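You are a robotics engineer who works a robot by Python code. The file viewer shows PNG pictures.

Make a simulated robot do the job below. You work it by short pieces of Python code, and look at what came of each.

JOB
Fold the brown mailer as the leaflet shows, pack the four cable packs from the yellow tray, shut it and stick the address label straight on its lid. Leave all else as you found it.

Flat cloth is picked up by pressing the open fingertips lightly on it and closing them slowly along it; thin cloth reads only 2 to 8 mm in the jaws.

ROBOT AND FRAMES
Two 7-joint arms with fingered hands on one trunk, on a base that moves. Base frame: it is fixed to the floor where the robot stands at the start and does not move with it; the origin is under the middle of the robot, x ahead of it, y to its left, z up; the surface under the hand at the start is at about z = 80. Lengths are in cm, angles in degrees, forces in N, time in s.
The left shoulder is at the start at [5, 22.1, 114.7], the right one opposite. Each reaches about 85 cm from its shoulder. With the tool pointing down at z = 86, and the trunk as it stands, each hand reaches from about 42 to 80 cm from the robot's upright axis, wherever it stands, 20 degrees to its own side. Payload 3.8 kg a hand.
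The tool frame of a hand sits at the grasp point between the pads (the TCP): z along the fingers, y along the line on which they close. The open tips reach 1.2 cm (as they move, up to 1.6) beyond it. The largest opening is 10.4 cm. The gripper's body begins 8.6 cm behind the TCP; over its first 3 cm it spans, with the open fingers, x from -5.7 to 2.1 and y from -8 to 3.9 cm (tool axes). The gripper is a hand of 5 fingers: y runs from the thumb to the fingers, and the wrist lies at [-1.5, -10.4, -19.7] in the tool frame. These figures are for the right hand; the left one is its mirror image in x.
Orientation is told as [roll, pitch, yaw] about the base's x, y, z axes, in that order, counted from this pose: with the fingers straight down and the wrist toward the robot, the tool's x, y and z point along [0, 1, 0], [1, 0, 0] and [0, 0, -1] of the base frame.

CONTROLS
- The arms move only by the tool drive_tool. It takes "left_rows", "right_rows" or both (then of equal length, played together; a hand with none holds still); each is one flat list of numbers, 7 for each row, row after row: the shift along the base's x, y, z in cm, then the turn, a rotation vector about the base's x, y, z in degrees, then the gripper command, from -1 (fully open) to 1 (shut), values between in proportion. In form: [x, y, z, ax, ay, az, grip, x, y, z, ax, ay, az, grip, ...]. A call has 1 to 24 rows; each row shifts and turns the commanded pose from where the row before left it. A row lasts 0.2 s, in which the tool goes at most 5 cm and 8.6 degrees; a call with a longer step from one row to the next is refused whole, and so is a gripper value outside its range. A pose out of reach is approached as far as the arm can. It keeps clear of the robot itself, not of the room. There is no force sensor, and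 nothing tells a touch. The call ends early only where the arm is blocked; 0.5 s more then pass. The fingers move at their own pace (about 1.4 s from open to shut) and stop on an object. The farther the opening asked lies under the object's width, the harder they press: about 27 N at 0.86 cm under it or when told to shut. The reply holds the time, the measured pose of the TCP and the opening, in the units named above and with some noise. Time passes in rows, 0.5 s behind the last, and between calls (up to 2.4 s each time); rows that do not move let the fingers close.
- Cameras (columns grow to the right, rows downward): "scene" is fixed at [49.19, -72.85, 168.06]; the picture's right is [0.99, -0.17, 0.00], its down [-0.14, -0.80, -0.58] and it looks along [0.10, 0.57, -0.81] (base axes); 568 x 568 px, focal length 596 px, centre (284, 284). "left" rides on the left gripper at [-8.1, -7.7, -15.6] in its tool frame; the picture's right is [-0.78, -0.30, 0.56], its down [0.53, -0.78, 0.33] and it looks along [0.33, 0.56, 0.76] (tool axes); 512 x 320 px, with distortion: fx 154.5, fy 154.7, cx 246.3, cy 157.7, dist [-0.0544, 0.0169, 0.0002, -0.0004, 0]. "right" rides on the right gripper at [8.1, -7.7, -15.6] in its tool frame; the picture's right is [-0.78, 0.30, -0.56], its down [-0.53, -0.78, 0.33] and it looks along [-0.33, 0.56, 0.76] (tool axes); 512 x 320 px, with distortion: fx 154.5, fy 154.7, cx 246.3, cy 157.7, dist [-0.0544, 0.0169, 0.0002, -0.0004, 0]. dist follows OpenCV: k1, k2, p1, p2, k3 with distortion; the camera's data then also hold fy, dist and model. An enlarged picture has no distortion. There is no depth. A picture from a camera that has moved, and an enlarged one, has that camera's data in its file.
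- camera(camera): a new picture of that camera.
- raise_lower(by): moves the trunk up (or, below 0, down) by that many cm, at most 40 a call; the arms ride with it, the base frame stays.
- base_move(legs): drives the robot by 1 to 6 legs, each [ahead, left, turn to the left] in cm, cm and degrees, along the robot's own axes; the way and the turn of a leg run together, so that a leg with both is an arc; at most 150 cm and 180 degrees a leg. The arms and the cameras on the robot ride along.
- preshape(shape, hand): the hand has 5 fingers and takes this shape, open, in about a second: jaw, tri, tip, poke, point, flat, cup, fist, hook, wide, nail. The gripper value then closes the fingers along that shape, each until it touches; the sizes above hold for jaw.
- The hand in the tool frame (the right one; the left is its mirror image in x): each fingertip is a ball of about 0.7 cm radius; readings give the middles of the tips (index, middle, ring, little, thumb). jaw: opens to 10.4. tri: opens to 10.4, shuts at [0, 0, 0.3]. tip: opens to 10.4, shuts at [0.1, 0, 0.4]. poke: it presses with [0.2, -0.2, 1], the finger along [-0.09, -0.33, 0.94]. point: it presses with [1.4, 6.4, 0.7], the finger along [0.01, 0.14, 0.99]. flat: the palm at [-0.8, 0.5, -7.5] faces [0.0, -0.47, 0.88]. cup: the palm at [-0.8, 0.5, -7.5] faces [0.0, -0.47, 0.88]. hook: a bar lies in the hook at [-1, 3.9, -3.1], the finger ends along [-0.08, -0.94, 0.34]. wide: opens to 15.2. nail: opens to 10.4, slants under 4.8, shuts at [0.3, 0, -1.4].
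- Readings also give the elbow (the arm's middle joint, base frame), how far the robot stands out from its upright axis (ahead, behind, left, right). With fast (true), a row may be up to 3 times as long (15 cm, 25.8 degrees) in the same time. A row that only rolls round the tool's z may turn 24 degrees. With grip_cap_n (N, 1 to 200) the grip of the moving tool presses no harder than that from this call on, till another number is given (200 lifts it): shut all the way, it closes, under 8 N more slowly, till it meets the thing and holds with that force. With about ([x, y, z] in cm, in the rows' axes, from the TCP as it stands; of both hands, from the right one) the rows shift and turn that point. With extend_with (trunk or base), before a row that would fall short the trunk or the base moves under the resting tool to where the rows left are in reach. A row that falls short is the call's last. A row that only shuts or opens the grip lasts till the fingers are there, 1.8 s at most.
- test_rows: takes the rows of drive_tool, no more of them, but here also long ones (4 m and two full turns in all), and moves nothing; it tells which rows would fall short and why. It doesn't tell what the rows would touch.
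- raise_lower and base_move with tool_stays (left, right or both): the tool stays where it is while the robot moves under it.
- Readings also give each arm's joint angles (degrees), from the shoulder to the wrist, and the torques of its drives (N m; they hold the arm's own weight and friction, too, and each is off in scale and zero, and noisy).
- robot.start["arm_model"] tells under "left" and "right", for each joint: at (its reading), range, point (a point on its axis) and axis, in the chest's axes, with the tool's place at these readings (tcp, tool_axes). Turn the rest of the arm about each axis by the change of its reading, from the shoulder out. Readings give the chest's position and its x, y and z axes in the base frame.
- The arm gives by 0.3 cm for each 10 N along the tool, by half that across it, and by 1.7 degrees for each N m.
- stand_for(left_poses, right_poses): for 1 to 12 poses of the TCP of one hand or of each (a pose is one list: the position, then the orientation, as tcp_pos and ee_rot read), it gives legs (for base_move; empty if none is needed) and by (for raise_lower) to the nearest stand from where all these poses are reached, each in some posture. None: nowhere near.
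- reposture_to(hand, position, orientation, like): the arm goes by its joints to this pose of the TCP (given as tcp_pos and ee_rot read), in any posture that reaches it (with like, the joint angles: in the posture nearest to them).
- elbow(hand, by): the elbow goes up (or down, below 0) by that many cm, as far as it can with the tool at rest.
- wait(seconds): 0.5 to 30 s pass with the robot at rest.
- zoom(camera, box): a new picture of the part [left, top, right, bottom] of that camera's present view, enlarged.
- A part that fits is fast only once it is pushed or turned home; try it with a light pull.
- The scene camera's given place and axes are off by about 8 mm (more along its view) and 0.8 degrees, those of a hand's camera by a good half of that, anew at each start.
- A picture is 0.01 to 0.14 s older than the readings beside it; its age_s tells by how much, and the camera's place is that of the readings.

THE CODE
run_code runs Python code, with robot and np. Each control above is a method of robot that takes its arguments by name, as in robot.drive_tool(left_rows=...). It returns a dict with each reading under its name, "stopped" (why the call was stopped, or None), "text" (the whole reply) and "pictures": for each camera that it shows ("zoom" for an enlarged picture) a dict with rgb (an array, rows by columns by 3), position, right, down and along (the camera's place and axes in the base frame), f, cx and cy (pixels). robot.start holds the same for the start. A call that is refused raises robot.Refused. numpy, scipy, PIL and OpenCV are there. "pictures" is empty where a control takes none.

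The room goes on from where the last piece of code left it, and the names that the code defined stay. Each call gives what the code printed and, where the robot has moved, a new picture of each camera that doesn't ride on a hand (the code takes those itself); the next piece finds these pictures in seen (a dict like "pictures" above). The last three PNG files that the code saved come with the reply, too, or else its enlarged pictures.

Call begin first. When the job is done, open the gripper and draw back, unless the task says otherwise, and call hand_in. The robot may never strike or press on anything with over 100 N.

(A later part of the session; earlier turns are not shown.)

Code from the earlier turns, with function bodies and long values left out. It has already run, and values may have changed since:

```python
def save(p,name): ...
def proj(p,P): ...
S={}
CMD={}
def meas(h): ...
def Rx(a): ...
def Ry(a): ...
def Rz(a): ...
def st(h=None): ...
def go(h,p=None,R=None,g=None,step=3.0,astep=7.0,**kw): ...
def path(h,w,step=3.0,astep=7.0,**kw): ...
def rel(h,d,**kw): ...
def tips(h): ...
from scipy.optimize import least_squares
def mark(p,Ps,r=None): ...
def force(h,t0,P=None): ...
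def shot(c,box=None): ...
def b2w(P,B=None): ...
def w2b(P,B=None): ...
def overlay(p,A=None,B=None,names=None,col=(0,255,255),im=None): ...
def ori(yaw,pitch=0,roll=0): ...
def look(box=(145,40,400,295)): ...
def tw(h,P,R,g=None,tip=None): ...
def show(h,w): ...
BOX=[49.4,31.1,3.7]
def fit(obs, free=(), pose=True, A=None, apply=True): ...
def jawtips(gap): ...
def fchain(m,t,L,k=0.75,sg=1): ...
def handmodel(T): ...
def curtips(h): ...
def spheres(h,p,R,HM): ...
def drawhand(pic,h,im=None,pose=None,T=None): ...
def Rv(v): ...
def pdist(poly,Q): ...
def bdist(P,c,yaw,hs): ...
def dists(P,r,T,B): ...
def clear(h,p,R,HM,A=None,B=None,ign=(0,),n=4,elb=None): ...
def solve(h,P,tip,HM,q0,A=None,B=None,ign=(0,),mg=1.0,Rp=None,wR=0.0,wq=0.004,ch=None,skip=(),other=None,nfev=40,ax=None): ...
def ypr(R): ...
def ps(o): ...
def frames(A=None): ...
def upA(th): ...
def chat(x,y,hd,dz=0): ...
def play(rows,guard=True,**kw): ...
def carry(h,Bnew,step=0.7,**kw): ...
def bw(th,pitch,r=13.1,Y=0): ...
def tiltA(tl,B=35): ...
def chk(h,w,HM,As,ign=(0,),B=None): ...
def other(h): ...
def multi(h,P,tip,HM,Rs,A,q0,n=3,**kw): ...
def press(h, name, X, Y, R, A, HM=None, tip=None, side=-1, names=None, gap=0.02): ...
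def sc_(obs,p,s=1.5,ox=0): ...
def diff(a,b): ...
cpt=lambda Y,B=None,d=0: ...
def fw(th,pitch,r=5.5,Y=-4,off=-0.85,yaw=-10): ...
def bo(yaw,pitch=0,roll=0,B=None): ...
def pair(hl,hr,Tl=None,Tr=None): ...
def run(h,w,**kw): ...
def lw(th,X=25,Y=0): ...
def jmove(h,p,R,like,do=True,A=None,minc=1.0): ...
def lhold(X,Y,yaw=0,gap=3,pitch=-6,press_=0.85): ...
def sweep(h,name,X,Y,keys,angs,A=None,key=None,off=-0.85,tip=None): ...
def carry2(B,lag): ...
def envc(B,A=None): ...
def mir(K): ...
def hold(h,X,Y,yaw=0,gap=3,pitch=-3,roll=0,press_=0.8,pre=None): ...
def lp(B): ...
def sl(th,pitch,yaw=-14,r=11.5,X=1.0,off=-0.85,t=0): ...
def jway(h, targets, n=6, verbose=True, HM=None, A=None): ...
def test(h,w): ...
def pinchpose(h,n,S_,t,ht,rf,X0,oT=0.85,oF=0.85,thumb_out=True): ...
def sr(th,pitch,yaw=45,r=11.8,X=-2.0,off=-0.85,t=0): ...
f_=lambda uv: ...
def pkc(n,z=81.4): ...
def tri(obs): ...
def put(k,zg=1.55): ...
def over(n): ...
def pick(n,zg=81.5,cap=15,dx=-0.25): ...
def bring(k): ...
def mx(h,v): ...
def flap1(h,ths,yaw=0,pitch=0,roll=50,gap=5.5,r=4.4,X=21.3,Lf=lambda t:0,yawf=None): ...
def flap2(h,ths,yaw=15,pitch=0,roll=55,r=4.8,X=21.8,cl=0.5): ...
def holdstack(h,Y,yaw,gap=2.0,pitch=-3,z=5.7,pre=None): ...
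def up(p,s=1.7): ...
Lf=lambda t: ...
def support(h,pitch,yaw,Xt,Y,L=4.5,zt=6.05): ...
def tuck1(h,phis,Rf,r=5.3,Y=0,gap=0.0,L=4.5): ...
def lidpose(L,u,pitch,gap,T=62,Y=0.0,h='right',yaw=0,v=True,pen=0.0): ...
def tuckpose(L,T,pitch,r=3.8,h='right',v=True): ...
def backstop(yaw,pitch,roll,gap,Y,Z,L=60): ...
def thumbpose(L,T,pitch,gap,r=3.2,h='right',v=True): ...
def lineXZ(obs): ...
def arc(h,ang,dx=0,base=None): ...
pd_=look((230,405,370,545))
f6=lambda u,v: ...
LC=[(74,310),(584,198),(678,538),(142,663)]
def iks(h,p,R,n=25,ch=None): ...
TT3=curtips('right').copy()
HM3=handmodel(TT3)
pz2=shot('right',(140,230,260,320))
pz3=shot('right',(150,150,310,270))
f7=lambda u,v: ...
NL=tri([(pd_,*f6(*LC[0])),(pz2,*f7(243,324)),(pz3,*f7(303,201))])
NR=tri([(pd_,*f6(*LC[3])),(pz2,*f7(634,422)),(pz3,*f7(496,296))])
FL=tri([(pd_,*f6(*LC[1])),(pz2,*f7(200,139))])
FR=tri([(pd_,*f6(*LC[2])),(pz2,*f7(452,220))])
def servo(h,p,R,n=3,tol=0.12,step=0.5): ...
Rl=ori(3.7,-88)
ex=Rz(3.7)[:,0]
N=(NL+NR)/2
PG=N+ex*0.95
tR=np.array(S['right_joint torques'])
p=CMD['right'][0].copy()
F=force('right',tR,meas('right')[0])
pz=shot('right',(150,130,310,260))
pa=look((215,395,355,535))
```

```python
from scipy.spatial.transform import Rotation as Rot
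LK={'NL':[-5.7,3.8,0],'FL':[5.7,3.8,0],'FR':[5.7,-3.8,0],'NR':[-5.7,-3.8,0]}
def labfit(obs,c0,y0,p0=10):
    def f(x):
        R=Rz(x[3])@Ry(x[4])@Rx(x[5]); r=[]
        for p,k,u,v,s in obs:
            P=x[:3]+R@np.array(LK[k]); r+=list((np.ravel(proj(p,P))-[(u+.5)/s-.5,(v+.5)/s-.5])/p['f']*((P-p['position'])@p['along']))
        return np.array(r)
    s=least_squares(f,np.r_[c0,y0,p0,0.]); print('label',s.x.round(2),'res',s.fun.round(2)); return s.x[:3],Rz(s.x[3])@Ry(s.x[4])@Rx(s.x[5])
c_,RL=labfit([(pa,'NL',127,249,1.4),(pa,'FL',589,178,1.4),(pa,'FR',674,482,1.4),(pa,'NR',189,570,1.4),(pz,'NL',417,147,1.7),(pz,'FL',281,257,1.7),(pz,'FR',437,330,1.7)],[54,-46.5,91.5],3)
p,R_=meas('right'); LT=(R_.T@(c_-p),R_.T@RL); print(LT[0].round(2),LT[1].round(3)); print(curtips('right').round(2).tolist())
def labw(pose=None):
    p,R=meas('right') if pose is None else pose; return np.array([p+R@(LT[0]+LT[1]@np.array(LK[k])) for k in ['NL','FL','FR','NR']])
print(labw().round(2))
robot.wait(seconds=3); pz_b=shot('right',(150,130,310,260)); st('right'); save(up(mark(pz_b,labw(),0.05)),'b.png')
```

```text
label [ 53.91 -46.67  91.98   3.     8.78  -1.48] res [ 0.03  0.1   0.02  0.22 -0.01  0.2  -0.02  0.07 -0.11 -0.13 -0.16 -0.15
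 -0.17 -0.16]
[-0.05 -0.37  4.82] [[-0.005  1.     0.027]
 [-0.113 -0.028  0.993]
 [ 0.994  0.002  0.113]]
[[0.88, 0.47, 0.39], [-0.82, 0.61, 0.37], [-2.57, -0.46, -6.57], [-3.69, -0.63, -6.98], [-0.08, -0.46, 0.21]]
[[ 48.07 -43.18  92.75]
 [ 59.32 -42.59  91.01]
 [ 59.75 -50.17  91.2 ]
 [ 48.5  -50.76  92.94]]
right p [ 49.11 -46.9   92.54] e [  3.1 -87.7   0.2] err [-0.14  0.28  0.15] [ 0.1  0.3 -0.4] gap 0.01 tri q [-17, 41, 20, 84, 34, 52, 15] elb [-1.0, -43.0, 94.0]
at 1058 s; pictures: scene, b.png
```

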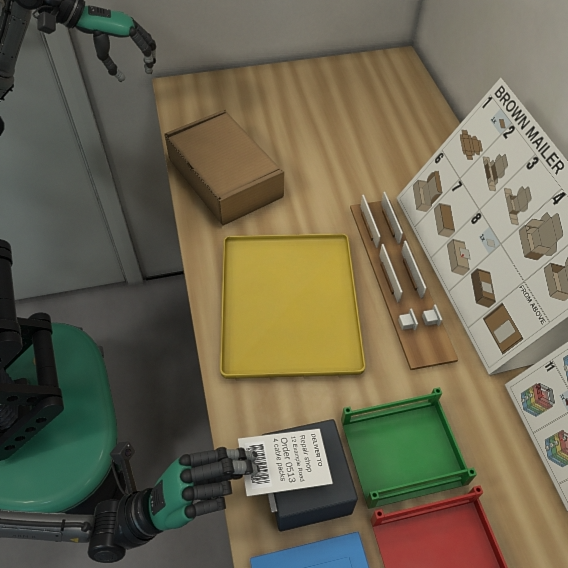

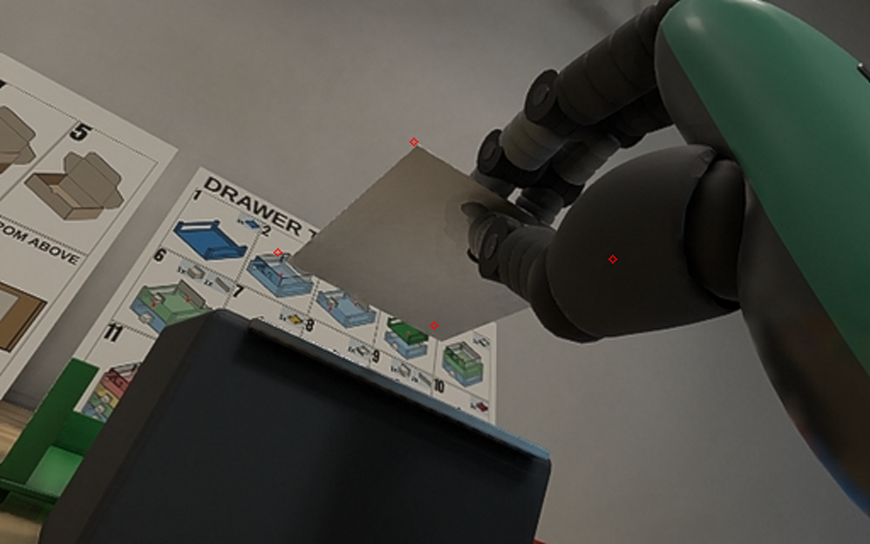

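```python
w=[(np.array([49,-45,97.]),ori(3.7,-87)),(np.array([51,-25,97.]),ori(10,-87)),(np.array([50.5,-5,96.]),ori(18,-86)),(b2w([-4.6,-2,14]),bo(0,-85))]
print(test('right',w)[:200]); show('right',w); print([pair(meas('left'),x[:2])[0] for x in w]); chk('right',w,HM3,None,())
run('right',w[:2],step=2.5,astep=4); st('right')
pz=shot('right',(150,130,310,260)); save(up(mark(pz,labw(),0.05)),'b.png')
```

```text
every row is in reach
right fingertips at the last pose, as now bent (base frame): [[48.9, 17.0, 94.6], [49.6, 15.3, 94.6], [43.9, 11.0, 94.3], [44.0, 9.8, 94.1], [49.0, 16.1, 93.6]]
1 0.0 elb [ -3. -41.  93.] wr [ 29. -43.  88.] [-20.  37.  22. 101.  35.  40.   9.]
3 0.0 elb [ -2. -38.  90.] wr [ 31. -34.  88.] [-14.  30.  13. 108.  33.  34.  -0.]
5 0.0 elb [ -1. -34.  88.] wr [ 31. -26.  87.] [ -8.  22.   3. 111.  29.  30.  -8.]
7 0.0 elb [  1. -29.  86.] wr [ 31. -17.  87.] [ -3.  15.  -7. 111.  25.  27. -14.]
9 0.0 elb [  2. -24.  85.] wr [31. -8. 87.] [  3.   6. -17. 105.  20.  26. -20.]
11 0.0 elb [  4. -18.  85.] wr [31.  1. 86.] [  8.  -4. -25.  94.  17.  28. -25.]
12 0.0 elb [  5. -15.  86.] wr [31.  6. 85.] [ 12. -10. -27.  87.  15.  31. -27.]
[np.float64(61.9), np.float64(45.9), np.float64(32.1), np.float64(15.5)]
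0 [(6.0, 'disp', 4.1), (9.2, 'table', 6.0), (17.9, 'tray', 7.0)]
1 [(6.6, 'table', 6.0), (9.1, 'tray', 4.2), (14.4, 'disp', 5.0)]
2 [(5.3, 'table', 6.0), (8.9, 'tray', 4.1), (11.5, 'SR', 4.1)]
3 [(1.7, 'F', 4.1), (2.1, 'L', 4.1), (2.1, 'T', 4.1)]
right p [ 50.82 -24.54  97.09] e [  6.8 -87.1   2.8] err [-0.18  0.46  0.09] [ 0.4 -0.1 -0.4] gap 0.15 tri q [-10, 26, 8, 111, 32, 31, -6] elb [-1.0, -35.0, 89.0]
at 1061 s; pictures: scene, b.png
```

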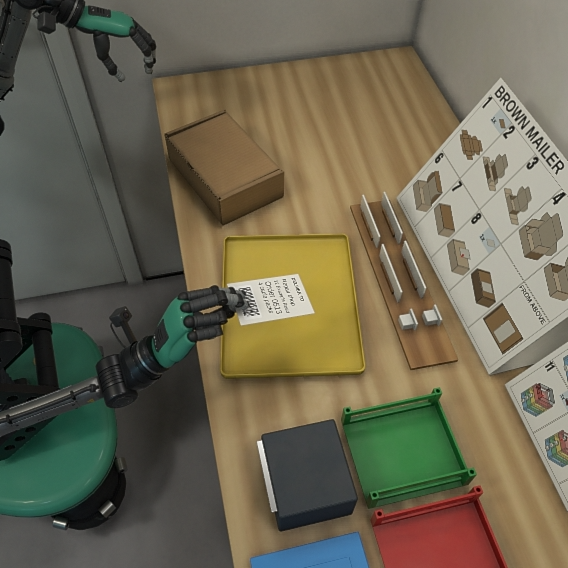

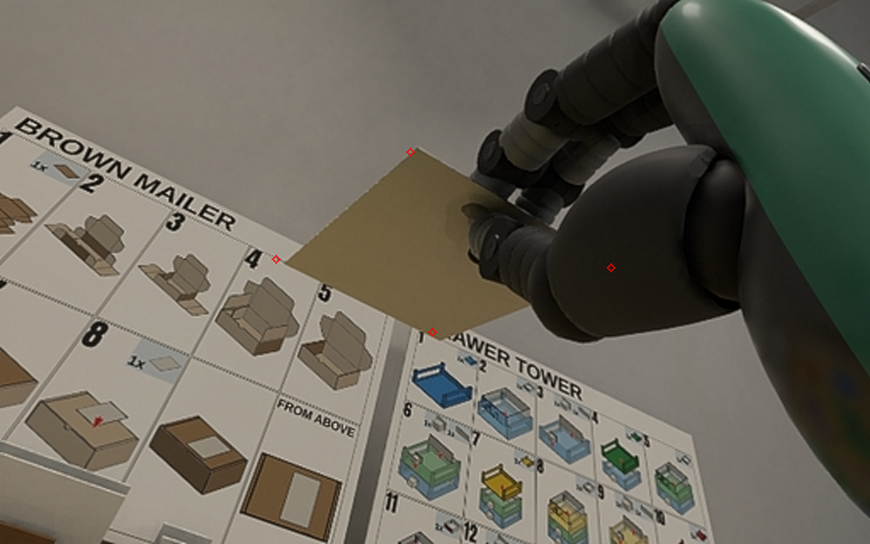

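```python
pa=look((215,230,355,370)); pbx=look((150,95,295,240)); save(up(pa,1.4),'a.png'); save(up(overlay(pbx,names=['L','F','SR','tL','tR']),1.7),'b.png'); save(up(pbx,1.7),'c.png')
HMs=handmodel(curtips('right')); print(HMs[(HMs[:,4]>=4)&(HMs[:,4]<4.3)].round(1).tolist())
for pt in [-88,-84,-80,-76,-72,-68]:
    R_=bo(0,pt); sl=pt+98.; p=b2w([-4.65,-2,7.3+10.4*np.sin(np.radians(sl))])
    print(pt,'slope',sl,w2b(p).round(1),clear('right',p,R_,HMs,None,None,(),2),clear('right',p,R_,handmodel(TT3*[1,0.55,1]),None,None,(),1))
```

```text
[[0.6, -3.2, -9.3, 1.7, 4.2], [0.5, -3.3, -7.9, 1.6, 4.2], [0.4, -3.5, -6.5, 1.4, 4.2], [0.3, -3.6, -5.0, 1.3, 4.2], [0.3, -3.6, -5.0, 1.1, 4.1], [0.2, -3.2, -3.8, 1.1, 4.1], [0.1, -2.7, -2.6, 1.0, 4.1], [0.1, -2.2, -1.4, 1.0, 4.1], [0.1, -2.2, -1.4, 0.8, 4.0], [0.0, -1.7, -0.9, 0.8, 4.0], [-0.0, -1.1, -0.3, 0.8, 4.0], [-0.1, -0.5, 0.2, 0.7, 4.0]]
-88 slope 10.0 [-4.7 -2.   9.1] [(-1.1, 'F', 4.1), (-1.1, 'L', 4.1)] [(-1.0, 'F', 4.1)]
-84 slope 14.0 [-4.7 -2.   9.8] [(-0.8, 'F', 4.1), (-0.3, 'L', 4.1)] [(-1.1, 'L', 4.1)]
-80 slope 18.0 [-4.7 -2.  10.5] [(0.0, 'F', 4.1), (0.5, 'L', 4.1)] [(-0.5, 'F', 4.1)]
-76 slope 22.0 [-4.7 -2.  11.2] [(0.9, 'F', 4.1), (1.3, 'L', 4.1)] [(0.3, 'F', 4.1)]
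-72 slope 26.0 [-4.7 -2.  11.9] [(1.8, 'F', 4.1), (2.1, 'L', 4.1)] [(1.1, 'F', 4.1)]
-68 slope 30.0 [-4.7 -2.  12.5] [(2.7, 'F', 4.1), (2.9, 'L', 4.1)] [(1.9, 'F', 4.1)]
at 1061 s; pictures: a.png, b.png, c.png
```

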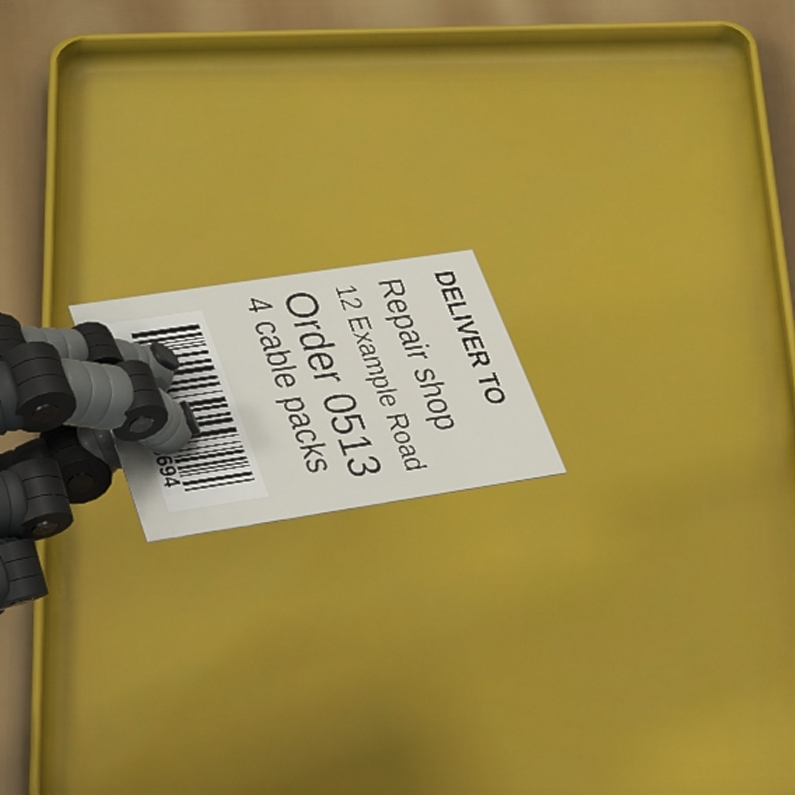

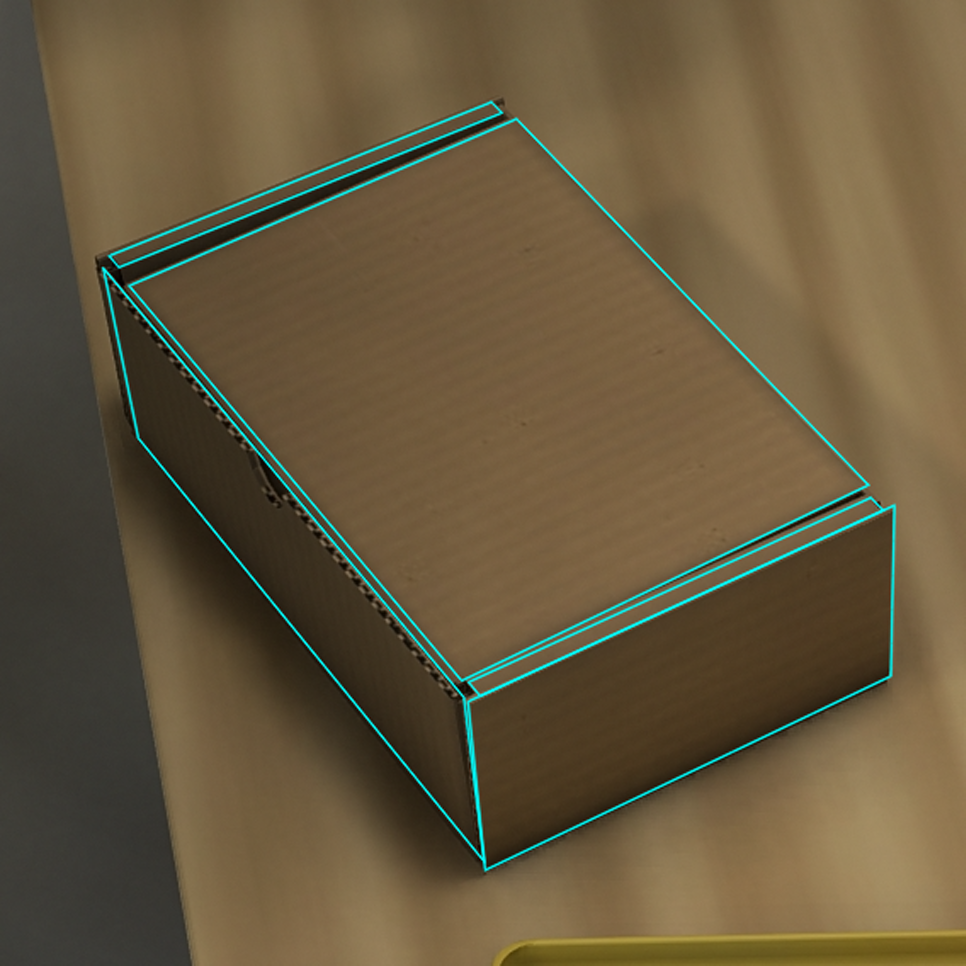

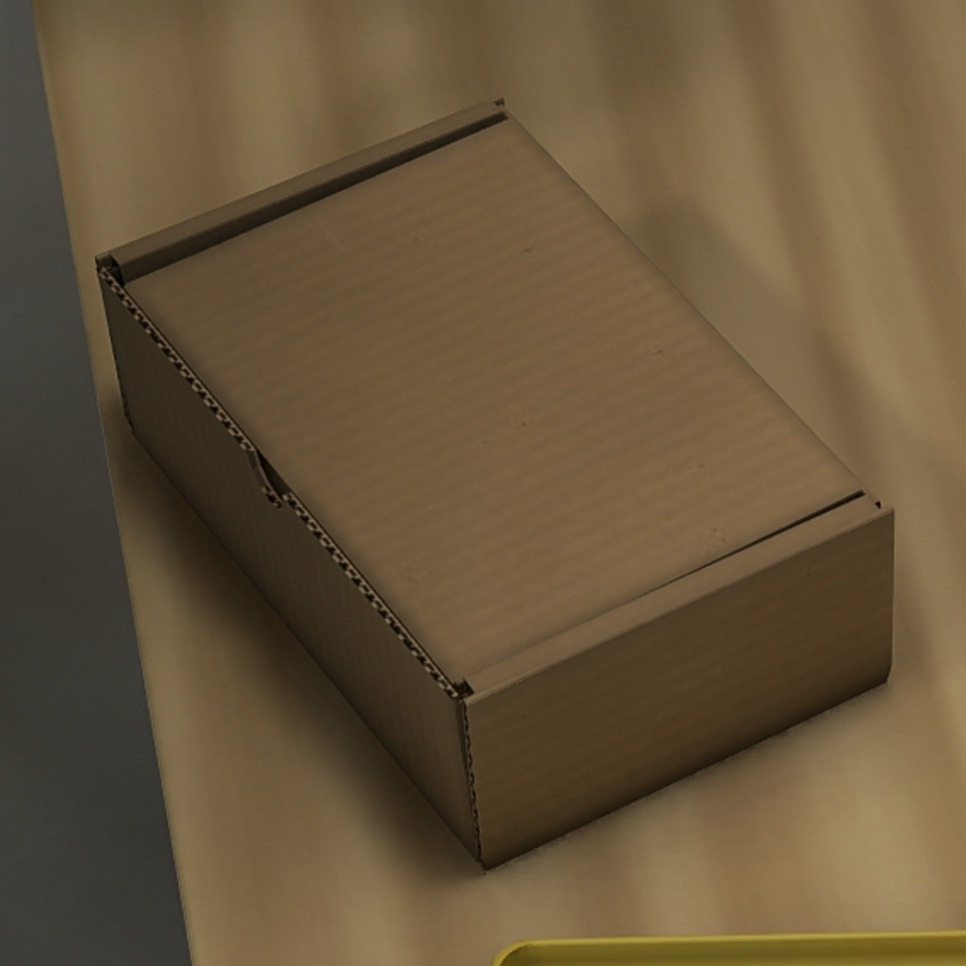

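```python
fit(sc_([('F',-14.2,11.0,99,266),('F',-14.2,-11.0,460,698),('SR',7.15,-11.3,888,679),('SR',-7.15,-11.3,486,868),('B',14.28,11.0,503,102),('B',14.28,-11.0,879,503),('SR',7.15,-18.4,893,510)],pbx,1.7),free=('F','B'))
c_,RL=labfit([(pa,'NL',69,305,1.4),(pa,'FL',472,250,1.4),(pa,'FR',566,472,1.4),(pa,'NR',147,542,1.4),(pz,'NL',417,148,1.7),(pz,'FL',284,263,1.7),(pz,'FR',441,339,1.7)],[55,-24,96],10)
p,R_=meas('right'); LT=(R_.T@(c_-p),R_.T@RL); print(LT[0].round(2),LT[1].round(3))
def labpose(slope,hz,X=5.75,Y=-2.0,yaw=0):
    RL=Rz(BOX[2]+yaw)@Ry(slope); c=b2w([X,Y,7.27+hz])-RL@np.array([5.7,0,0]); R=RL@LT[1].T; return (c-R@LT[0],R)
x=labpose(22,0); print(w2b(x[0]).round(2),ypr(x[1]).round(1),clear('right',*x,HMs,None,None,(),2))
w=[(np.array([50.5,-5,97.]),ori(18,-84)),labpose(20,5),labpose(22,2)]
chk('right',w,HMs,None,()); run('right',w,step=2.5,astep=4); servo('right',*w[-1])
pa=look((150,85,295,230)); pz=shot('right',(150,130,310,260)); pl=shot('left')
TG=np.array([b2w([a,b_,7.2]) for a,b_ in [(-5.7,1.8),(5.7,1.8),(5.7,-5.8),(-5.7,-5.8)]])
save(up(mark(pa,np.vstack([labw(),TG]),0.08),1.7),'a.png'); save(up(mark(pz,labw(),0.05)),'b.png'); save(up(pl),'c.png')
```

```text
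fit [52.38 19.5  24.36] {'F': np.float64(86.8), 'B': np.float64(90.5)} res [ 0.09  0.06 -0.05  0.03 -0.06 -0.06  0.04 -0.09  0.01  0.13  0.07  0.05
 -0.1  -0.08]
label [ 55.48 -23.99  96.55   8.29  10.5   -0.22] res [ 0.    0.05  0.04  0.12  0.02  0.14 -0.02  0.02 -0.02 -0.07 -0.04 -0.08
 -0.11 -0.13]
[-0.24 -0.31  4.71] [[-0.023  1.     0.006]
 [-0.133 -0.009  0.991]
 [ 0.991  0.022  0.133]]
[-4.02 -1.87 10.87] [ 22.4 -75.6   3.2] [(0.6, 'F', 4.1), (1.0, 'L', 4.1)]
0 [(6.7, 'table', 6.0), (11.0, 'tray', 4.2), (12.9, 'SR', 4.1)]
1 [(4.9, 'F', 4.2), (5.5, 'L', 4.1), (5.5, 'T', 4.1)]
2 [(2.5, 'F', 4.1), (3.0, 'L', 4.1), (3.0, 'T', 4.1)]
right p [49.37 16.16 92.79] e [  4.6 -75.8  20.9] err [-0.21  0.21  0.13] [ 0.4 -0.1 -0.1] gap 0.17 tri q [16, -2, -36, 91, 55, 25, -57] elb [8.0, -18.0, 85.0]
at 1067 s; pictures: scene, a.png, b.png, c.png
```

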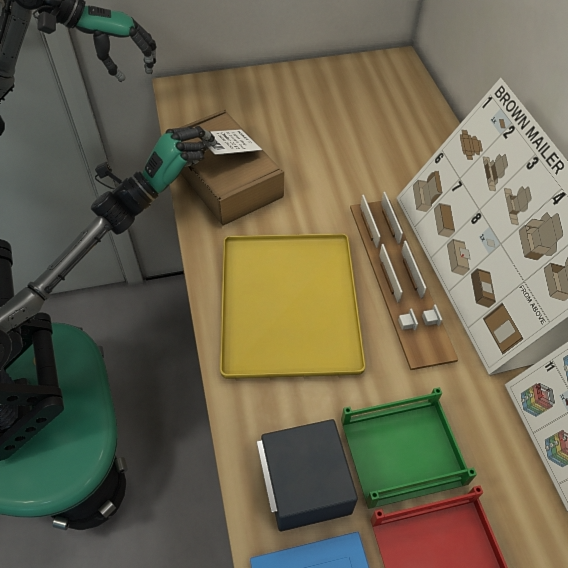

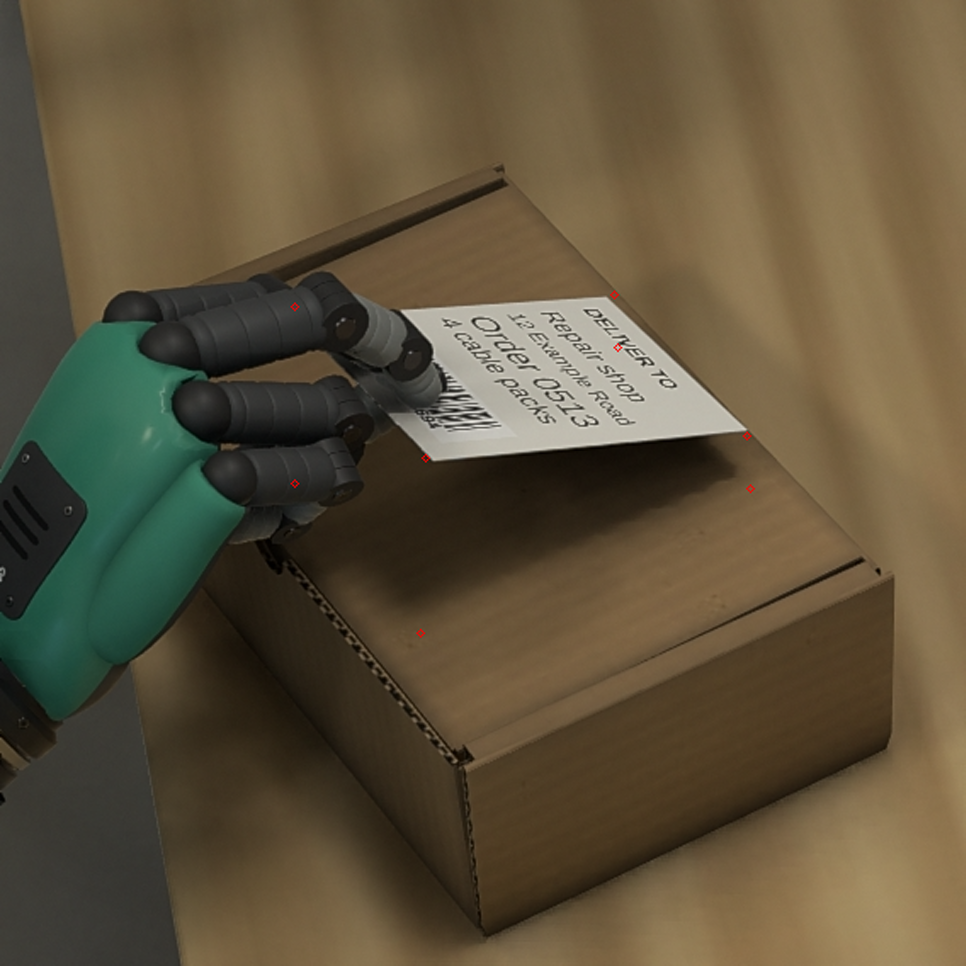

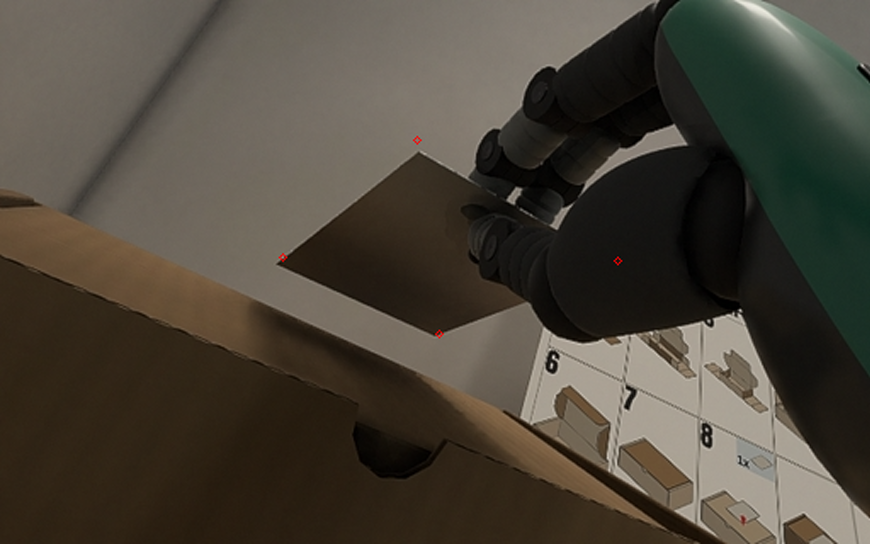

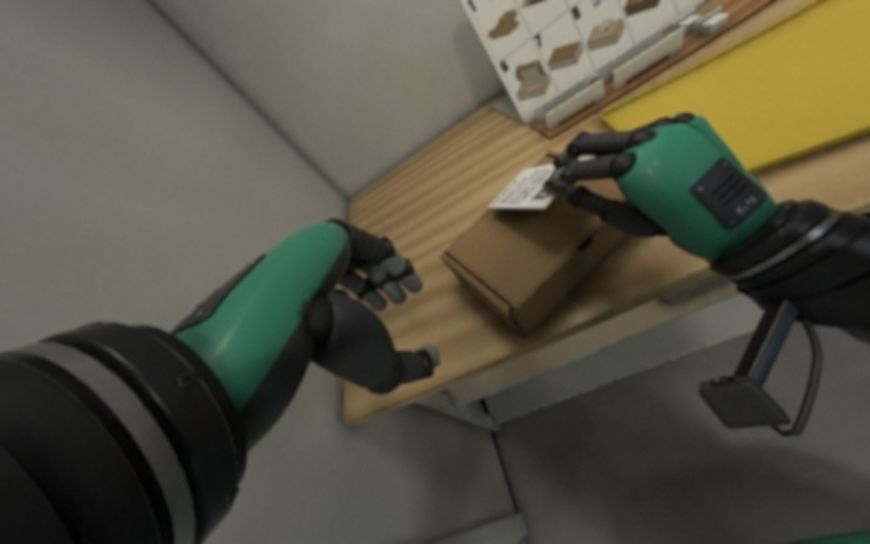

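```python
def relab(obs):
    global LT
    p,R_=meas('right'); c_,RL=labfit(obs,p+R_@LT[0],BOX[2],22); LT=(R_.T@(c_-p),R_.T@RL); print(w2b(labw()).round(2).tolist())
relab([(pa,'FL',607,297,1.7),(pa,'FR',744,432,1.7),(pa,'NR',432,461,1.7),(pz,'NL',418,152,1.7),(pz,'FL',276,264,1.7),(pz,'FR',438,335,1.7)])
x=labpose(23,0.5); print(w2b(x[0]).round(2),ypr(x[1]).round(1),clear('right',*x,HMs,None,None,(),2))
servo('right',*x,step=0.3)
pa=look((165,100,280,215)); pz=shot('right',(150,130,310,260))
save(up(mark(pa,np.vstack([labw(),TG]),0.06),1.7),'a.png'); save(up(mark(pz,labw(),0.05)),'b.png')
```

```text
label [53.47 17.87 91.17 25.61 21.7  -1.36] res [ 0.01  0.12  0.08  0.07 -0.06  0.02  0.01 -0.03  0.05 -0.05 -0.13 -0.1 ]
[[-5.09, 1.74, 13.2], [5.5, 1.97, 8.98], [5.73, -5.62, 9.15], [-4.86, -5.85, 13.36]]
[-3.9  -1.77 11.72] [ 15.  -74.4   8.8] [(1.5, 'F', 4.1), (1.9, 'L', 4.1)]
right p [49.53 16.25 91.81] e [  9.7 -74.5  14.1] err [-0.12  0.19  0.25] [ 0.3 -0.1 -0.1] gap 0.17 tri q [18, 0, -39, 89, 63, 30, -62] elb [9.0, -19.0, 86.0]
at 1069 s; pictures: scene, a.png, b.png
```

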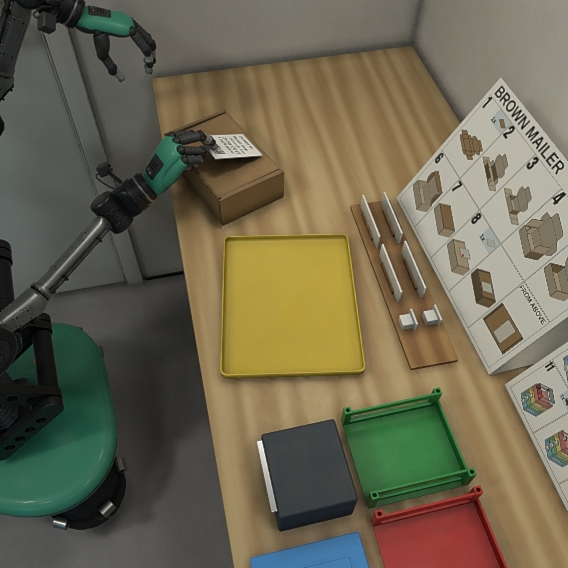

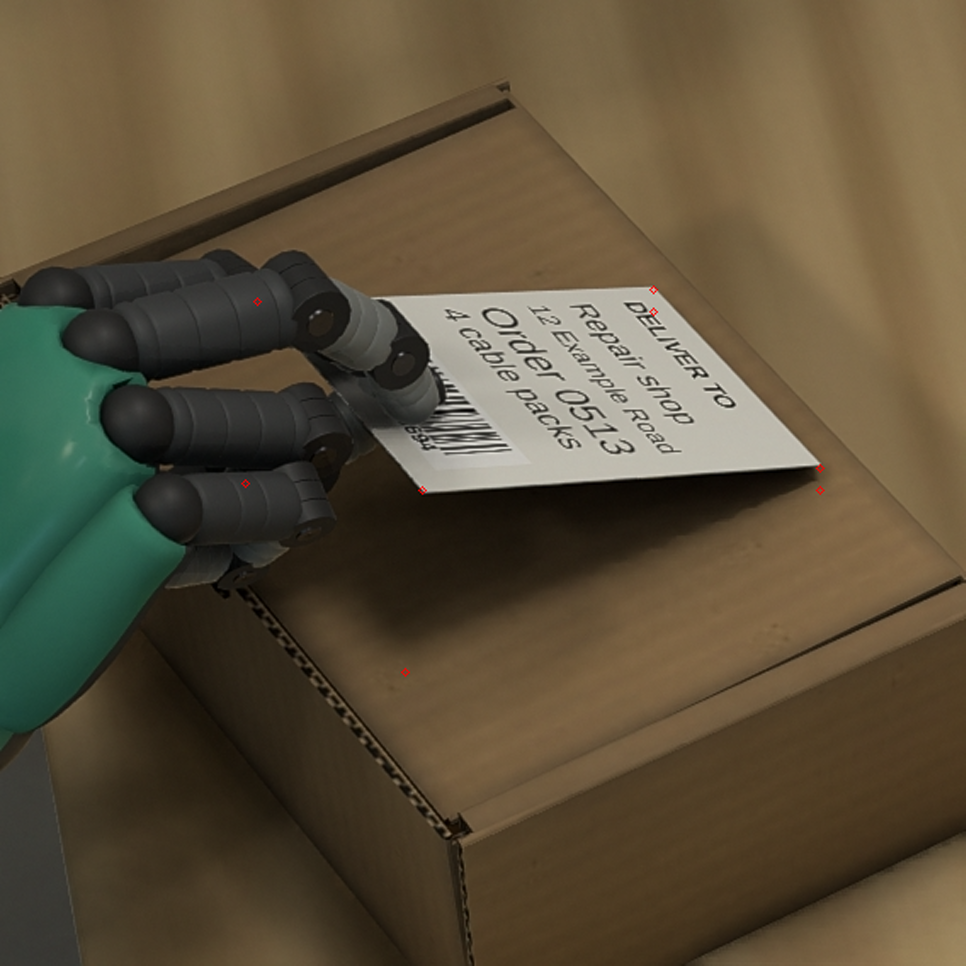

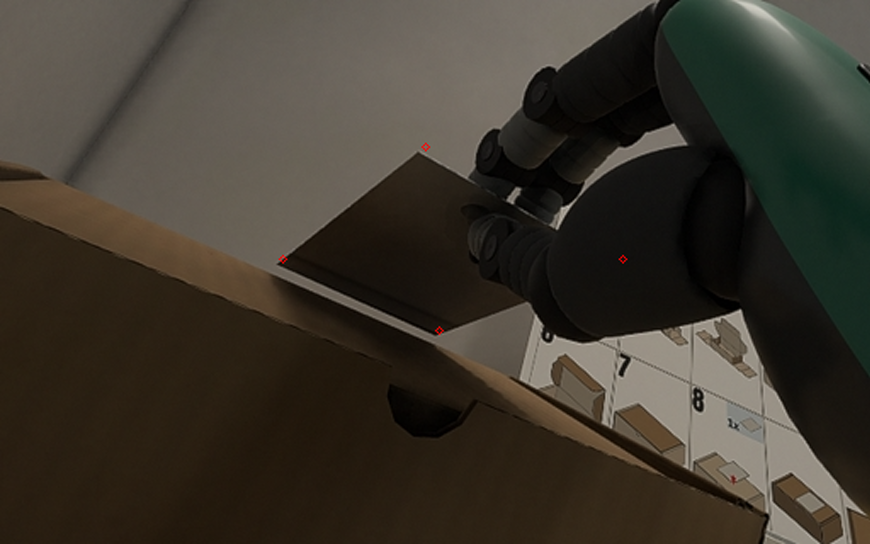

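```python
go('right',CMD['right'][0]+[0,0,-0.45],step=0.15); st('right')
pz=shot('right',(150,130,310,260)); a1=up(pz)
p,R_=CMD['right']; print(w2b(tips('right'))[[0,1,4]].round(2).tolist())
w=[(p+R_[:,1]*d,R_,1-gp/5.2) for d,gp in [(0.15,0.35),(0.3,0.7),(0.45,1.05),(0.6,1.4)]]
path('right',w,step=0.3); st('right'); print(w2b(tips('right'))[[0,1,4]].round(2).tolist())
pa=look((165,100,280,215)); pz=shot('right',(150,130,310,260))
save(up(mark(pa,TG,0.06),1.7),'a.png'); save(np.vstack([a1,up(pz)]),'b.png')
```

```text
right p [49.63 16.41 91.27] e [  9.8 -74.5  13.9] err [-0.02  0.35  0.16] [ 0.3 -0.1 -0.2] gap 0.17 tri q [18, 0, -40, 89, 63, 31, -61] elb [9.0, -19.0, 86.0]
[[-3.43, -0.81, 11.59], [-3.38, -2.59, 11.53], [-3.7, -1.74, 10.77]]
right p [49.72 16.23 91.85] e [  9.8 -74.5  13.9] err [-0.09  0.12  0.16] [ 0.3 -0.1 -0.2] gap 1.43 tri q [18, -1, -39, 89, 63, 30, -62] elb [9.0, -18.0, 86.0]
[[-3.04, -1.05, 13.09], [-3.2, -2.91, 12.95], [-3.81, -1.81, 10.29]]
at 1071 s; pictures: scene, a.png, b.png
```

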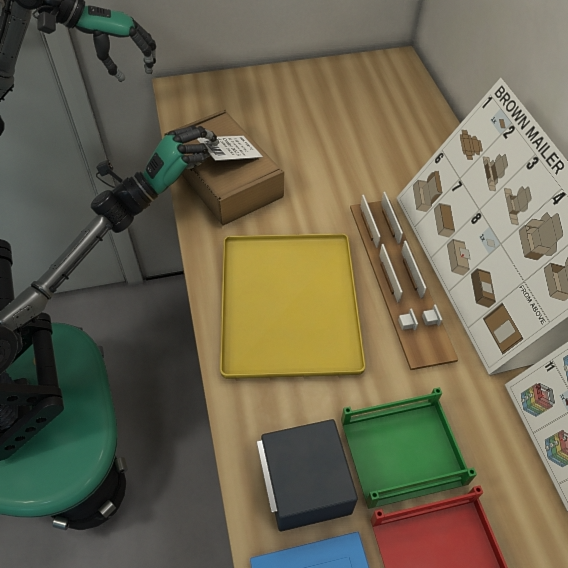

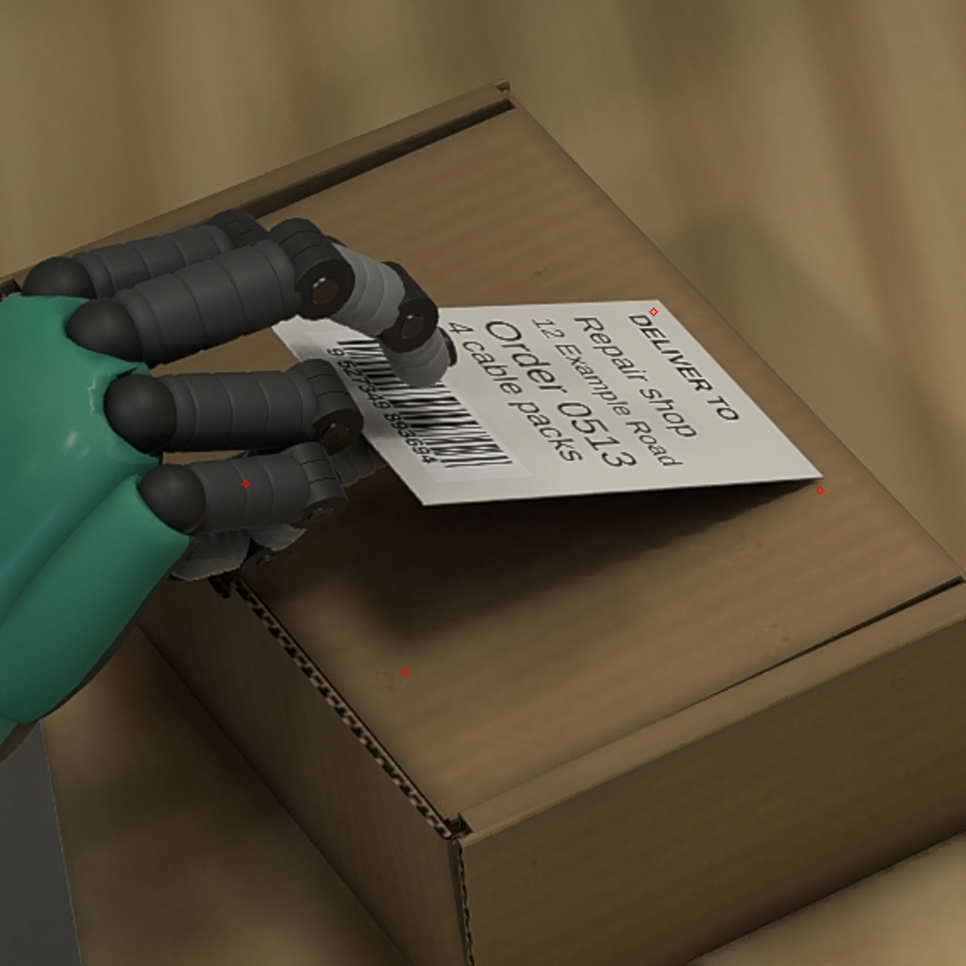

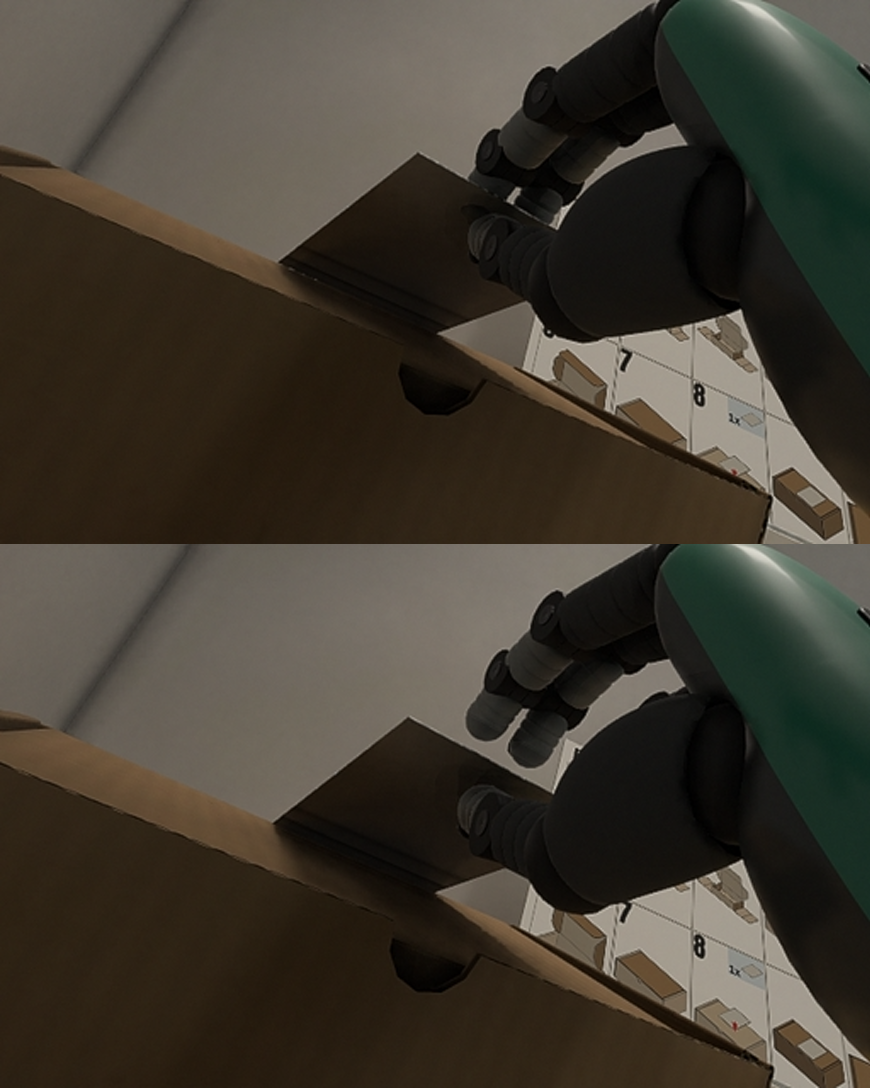

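```python
Tt=curtips('right').copy(); HMt=handmodel(Tt); R0_=CMD['right'][1].copy(); off0=CMD['right'][0]-meas('right')[0]
def thumbat(X,Z,dp,Y=-1.8):
    R=Rv(Rz(BOX[2])@np.array([0,dp,0.]))@R0_; return (b2w([X,Y,Z])-R@Tt[4],R)
st_=[thumbat(-4.15,9.8,5),thumbat(-4.55,9.25,13),thumbat(-5.0,8.6,23),thumbat(-7.2,8.6,24)]
chk('right',st_,HMt,None,()); show('right',st_)
w=[(x[0]+off0,x[1]) for x in st_]
path('right',w[:2],step=0.15,astep=1.5); st('right'); print(w2b(tips('right'))[[0,1,4]].round(2).tolist())
pa=look((165,100,280,215)); pz=shot('right',(150,130,310,260))
save(up(mark(pa,TG,0.06),1.7),'a.png'); save(up(pz),'b.png')
```

```text
0 [(0.7, 'F', 4.1), (0.9, 'L', 4.1), (1.0, 'T', 4.1)]
1 [(0.5, 'F', 4.1), (0.7, 'L', 4.1), (0.7, 'T', 4.1)]
2 [(0.1, 'F', 4.1), (0.6, 'L', 4.1), (0.6, 'T', 4.1)]
3 [(0.5, 'F', 4.0), (1.0, 'L', 4.0), (1.0, 'T', 4.0)]
1 0.02 elb [  9. -19.  86.] wr [29.  6. 91.] [  18.    1.  -40.   98.  105.   29. -101.]
3 0.01 elb [ 10. -21.  86.] wr [28.  5. 94.] [  20.    7.  -44.  106.  132.   41. -122.]
right p [49.25 16.11 90.88] e [  4.6 -61.4  18.8] err [-0.19  0.15  0.29] [ 0.   0.1 -0.2] gap 1.44 tri q [17, 0, -39, 98, 104, 27, -102] elb [8.0, -18.0, 86.0]
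[[-3.26, -0.96, 11.92], [-3.4, -2.76, 11.97], [-4.64, -1.73, 9.37]]
at 1074 s; pictures: scene, a.png, b.png
```

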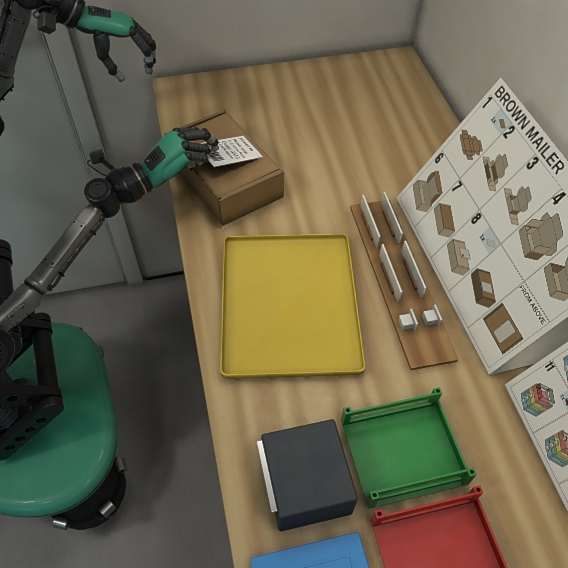

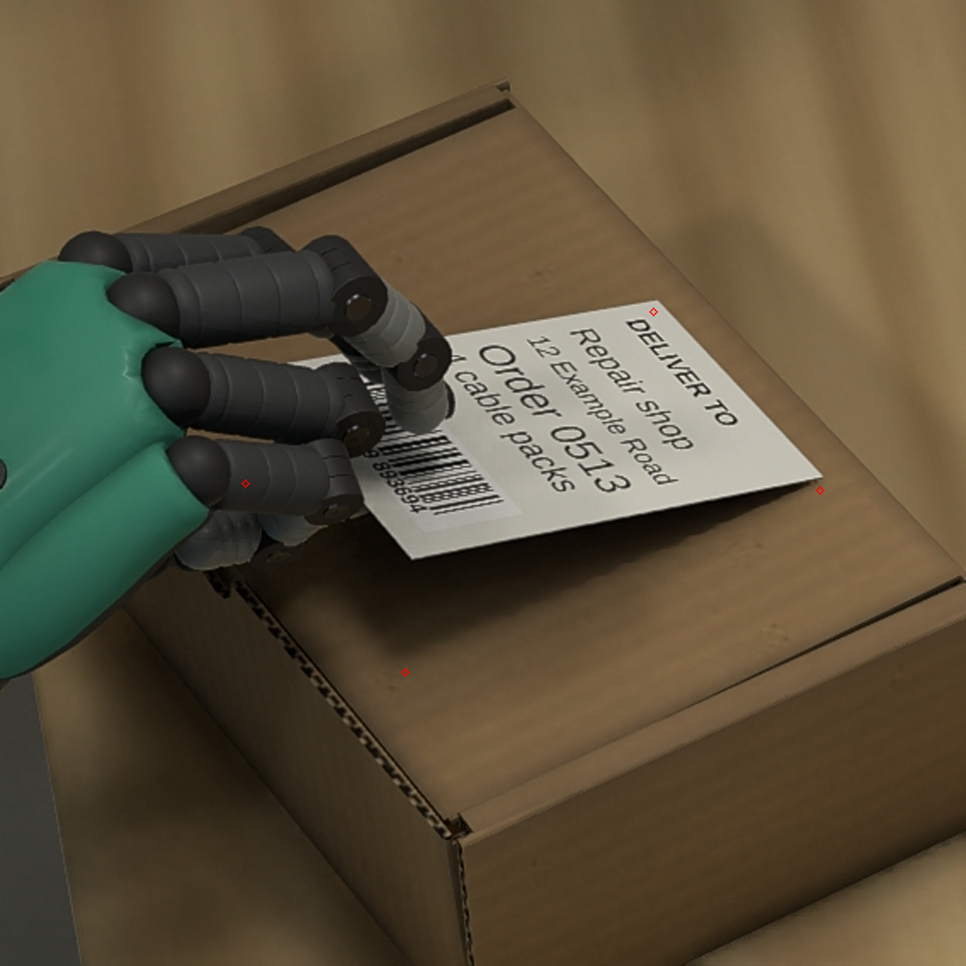

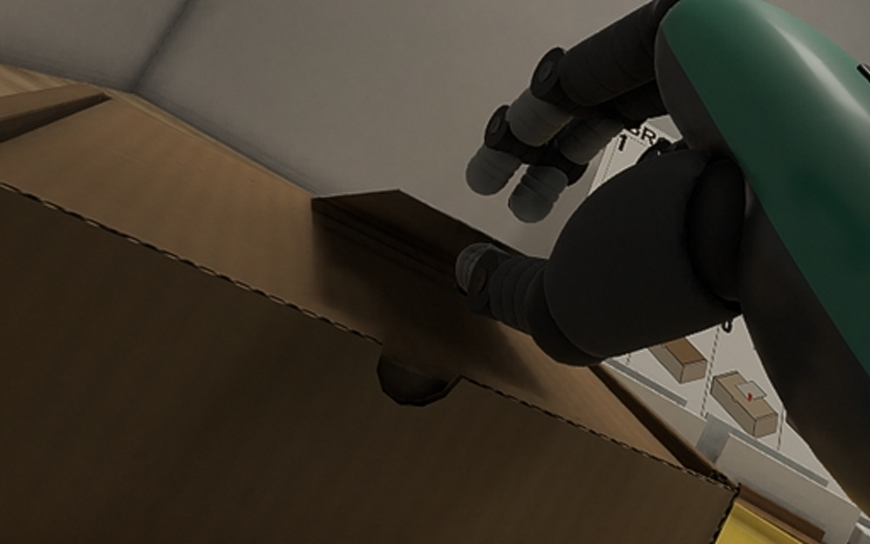

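```python
x=thumbat(-5.25,8.75,20); print(clear('right',*x,HMt,None,None,(),2))
path('right',[(x[0]+off0,x[1])],step=0.12,astep=1.2); st('right'); print(w2b(tips('right'))[[0,1,4]].round(2).tolist())
pa=look((165,100,280,215)); pz=shot('right',(150,130,310,260))
save(up(mark(pa,TG,0.06),1.7),'a.png'); save(up(pz),'b.png')
```

```text
[(0.1, 'F', 4.1), (0.7, 'L', 4.1)]
right p [48.71 15.93 90.08] e [  3.8 -54.5  19.5] err [-0.26  0.18  0.04] [ 0.2  0.1 -0.2] gap 1.44 tri q [26, 9, -48, 101, 125, 41, -110] elb [13.0, -22.0, 87.0]
[[-3.71, -0.9, 11.0], [-3.84, -2.7, 11.06], [-5.38, -1.67, 8.63]]
at 1076 s; pictures: scene, a.png, b.png
```

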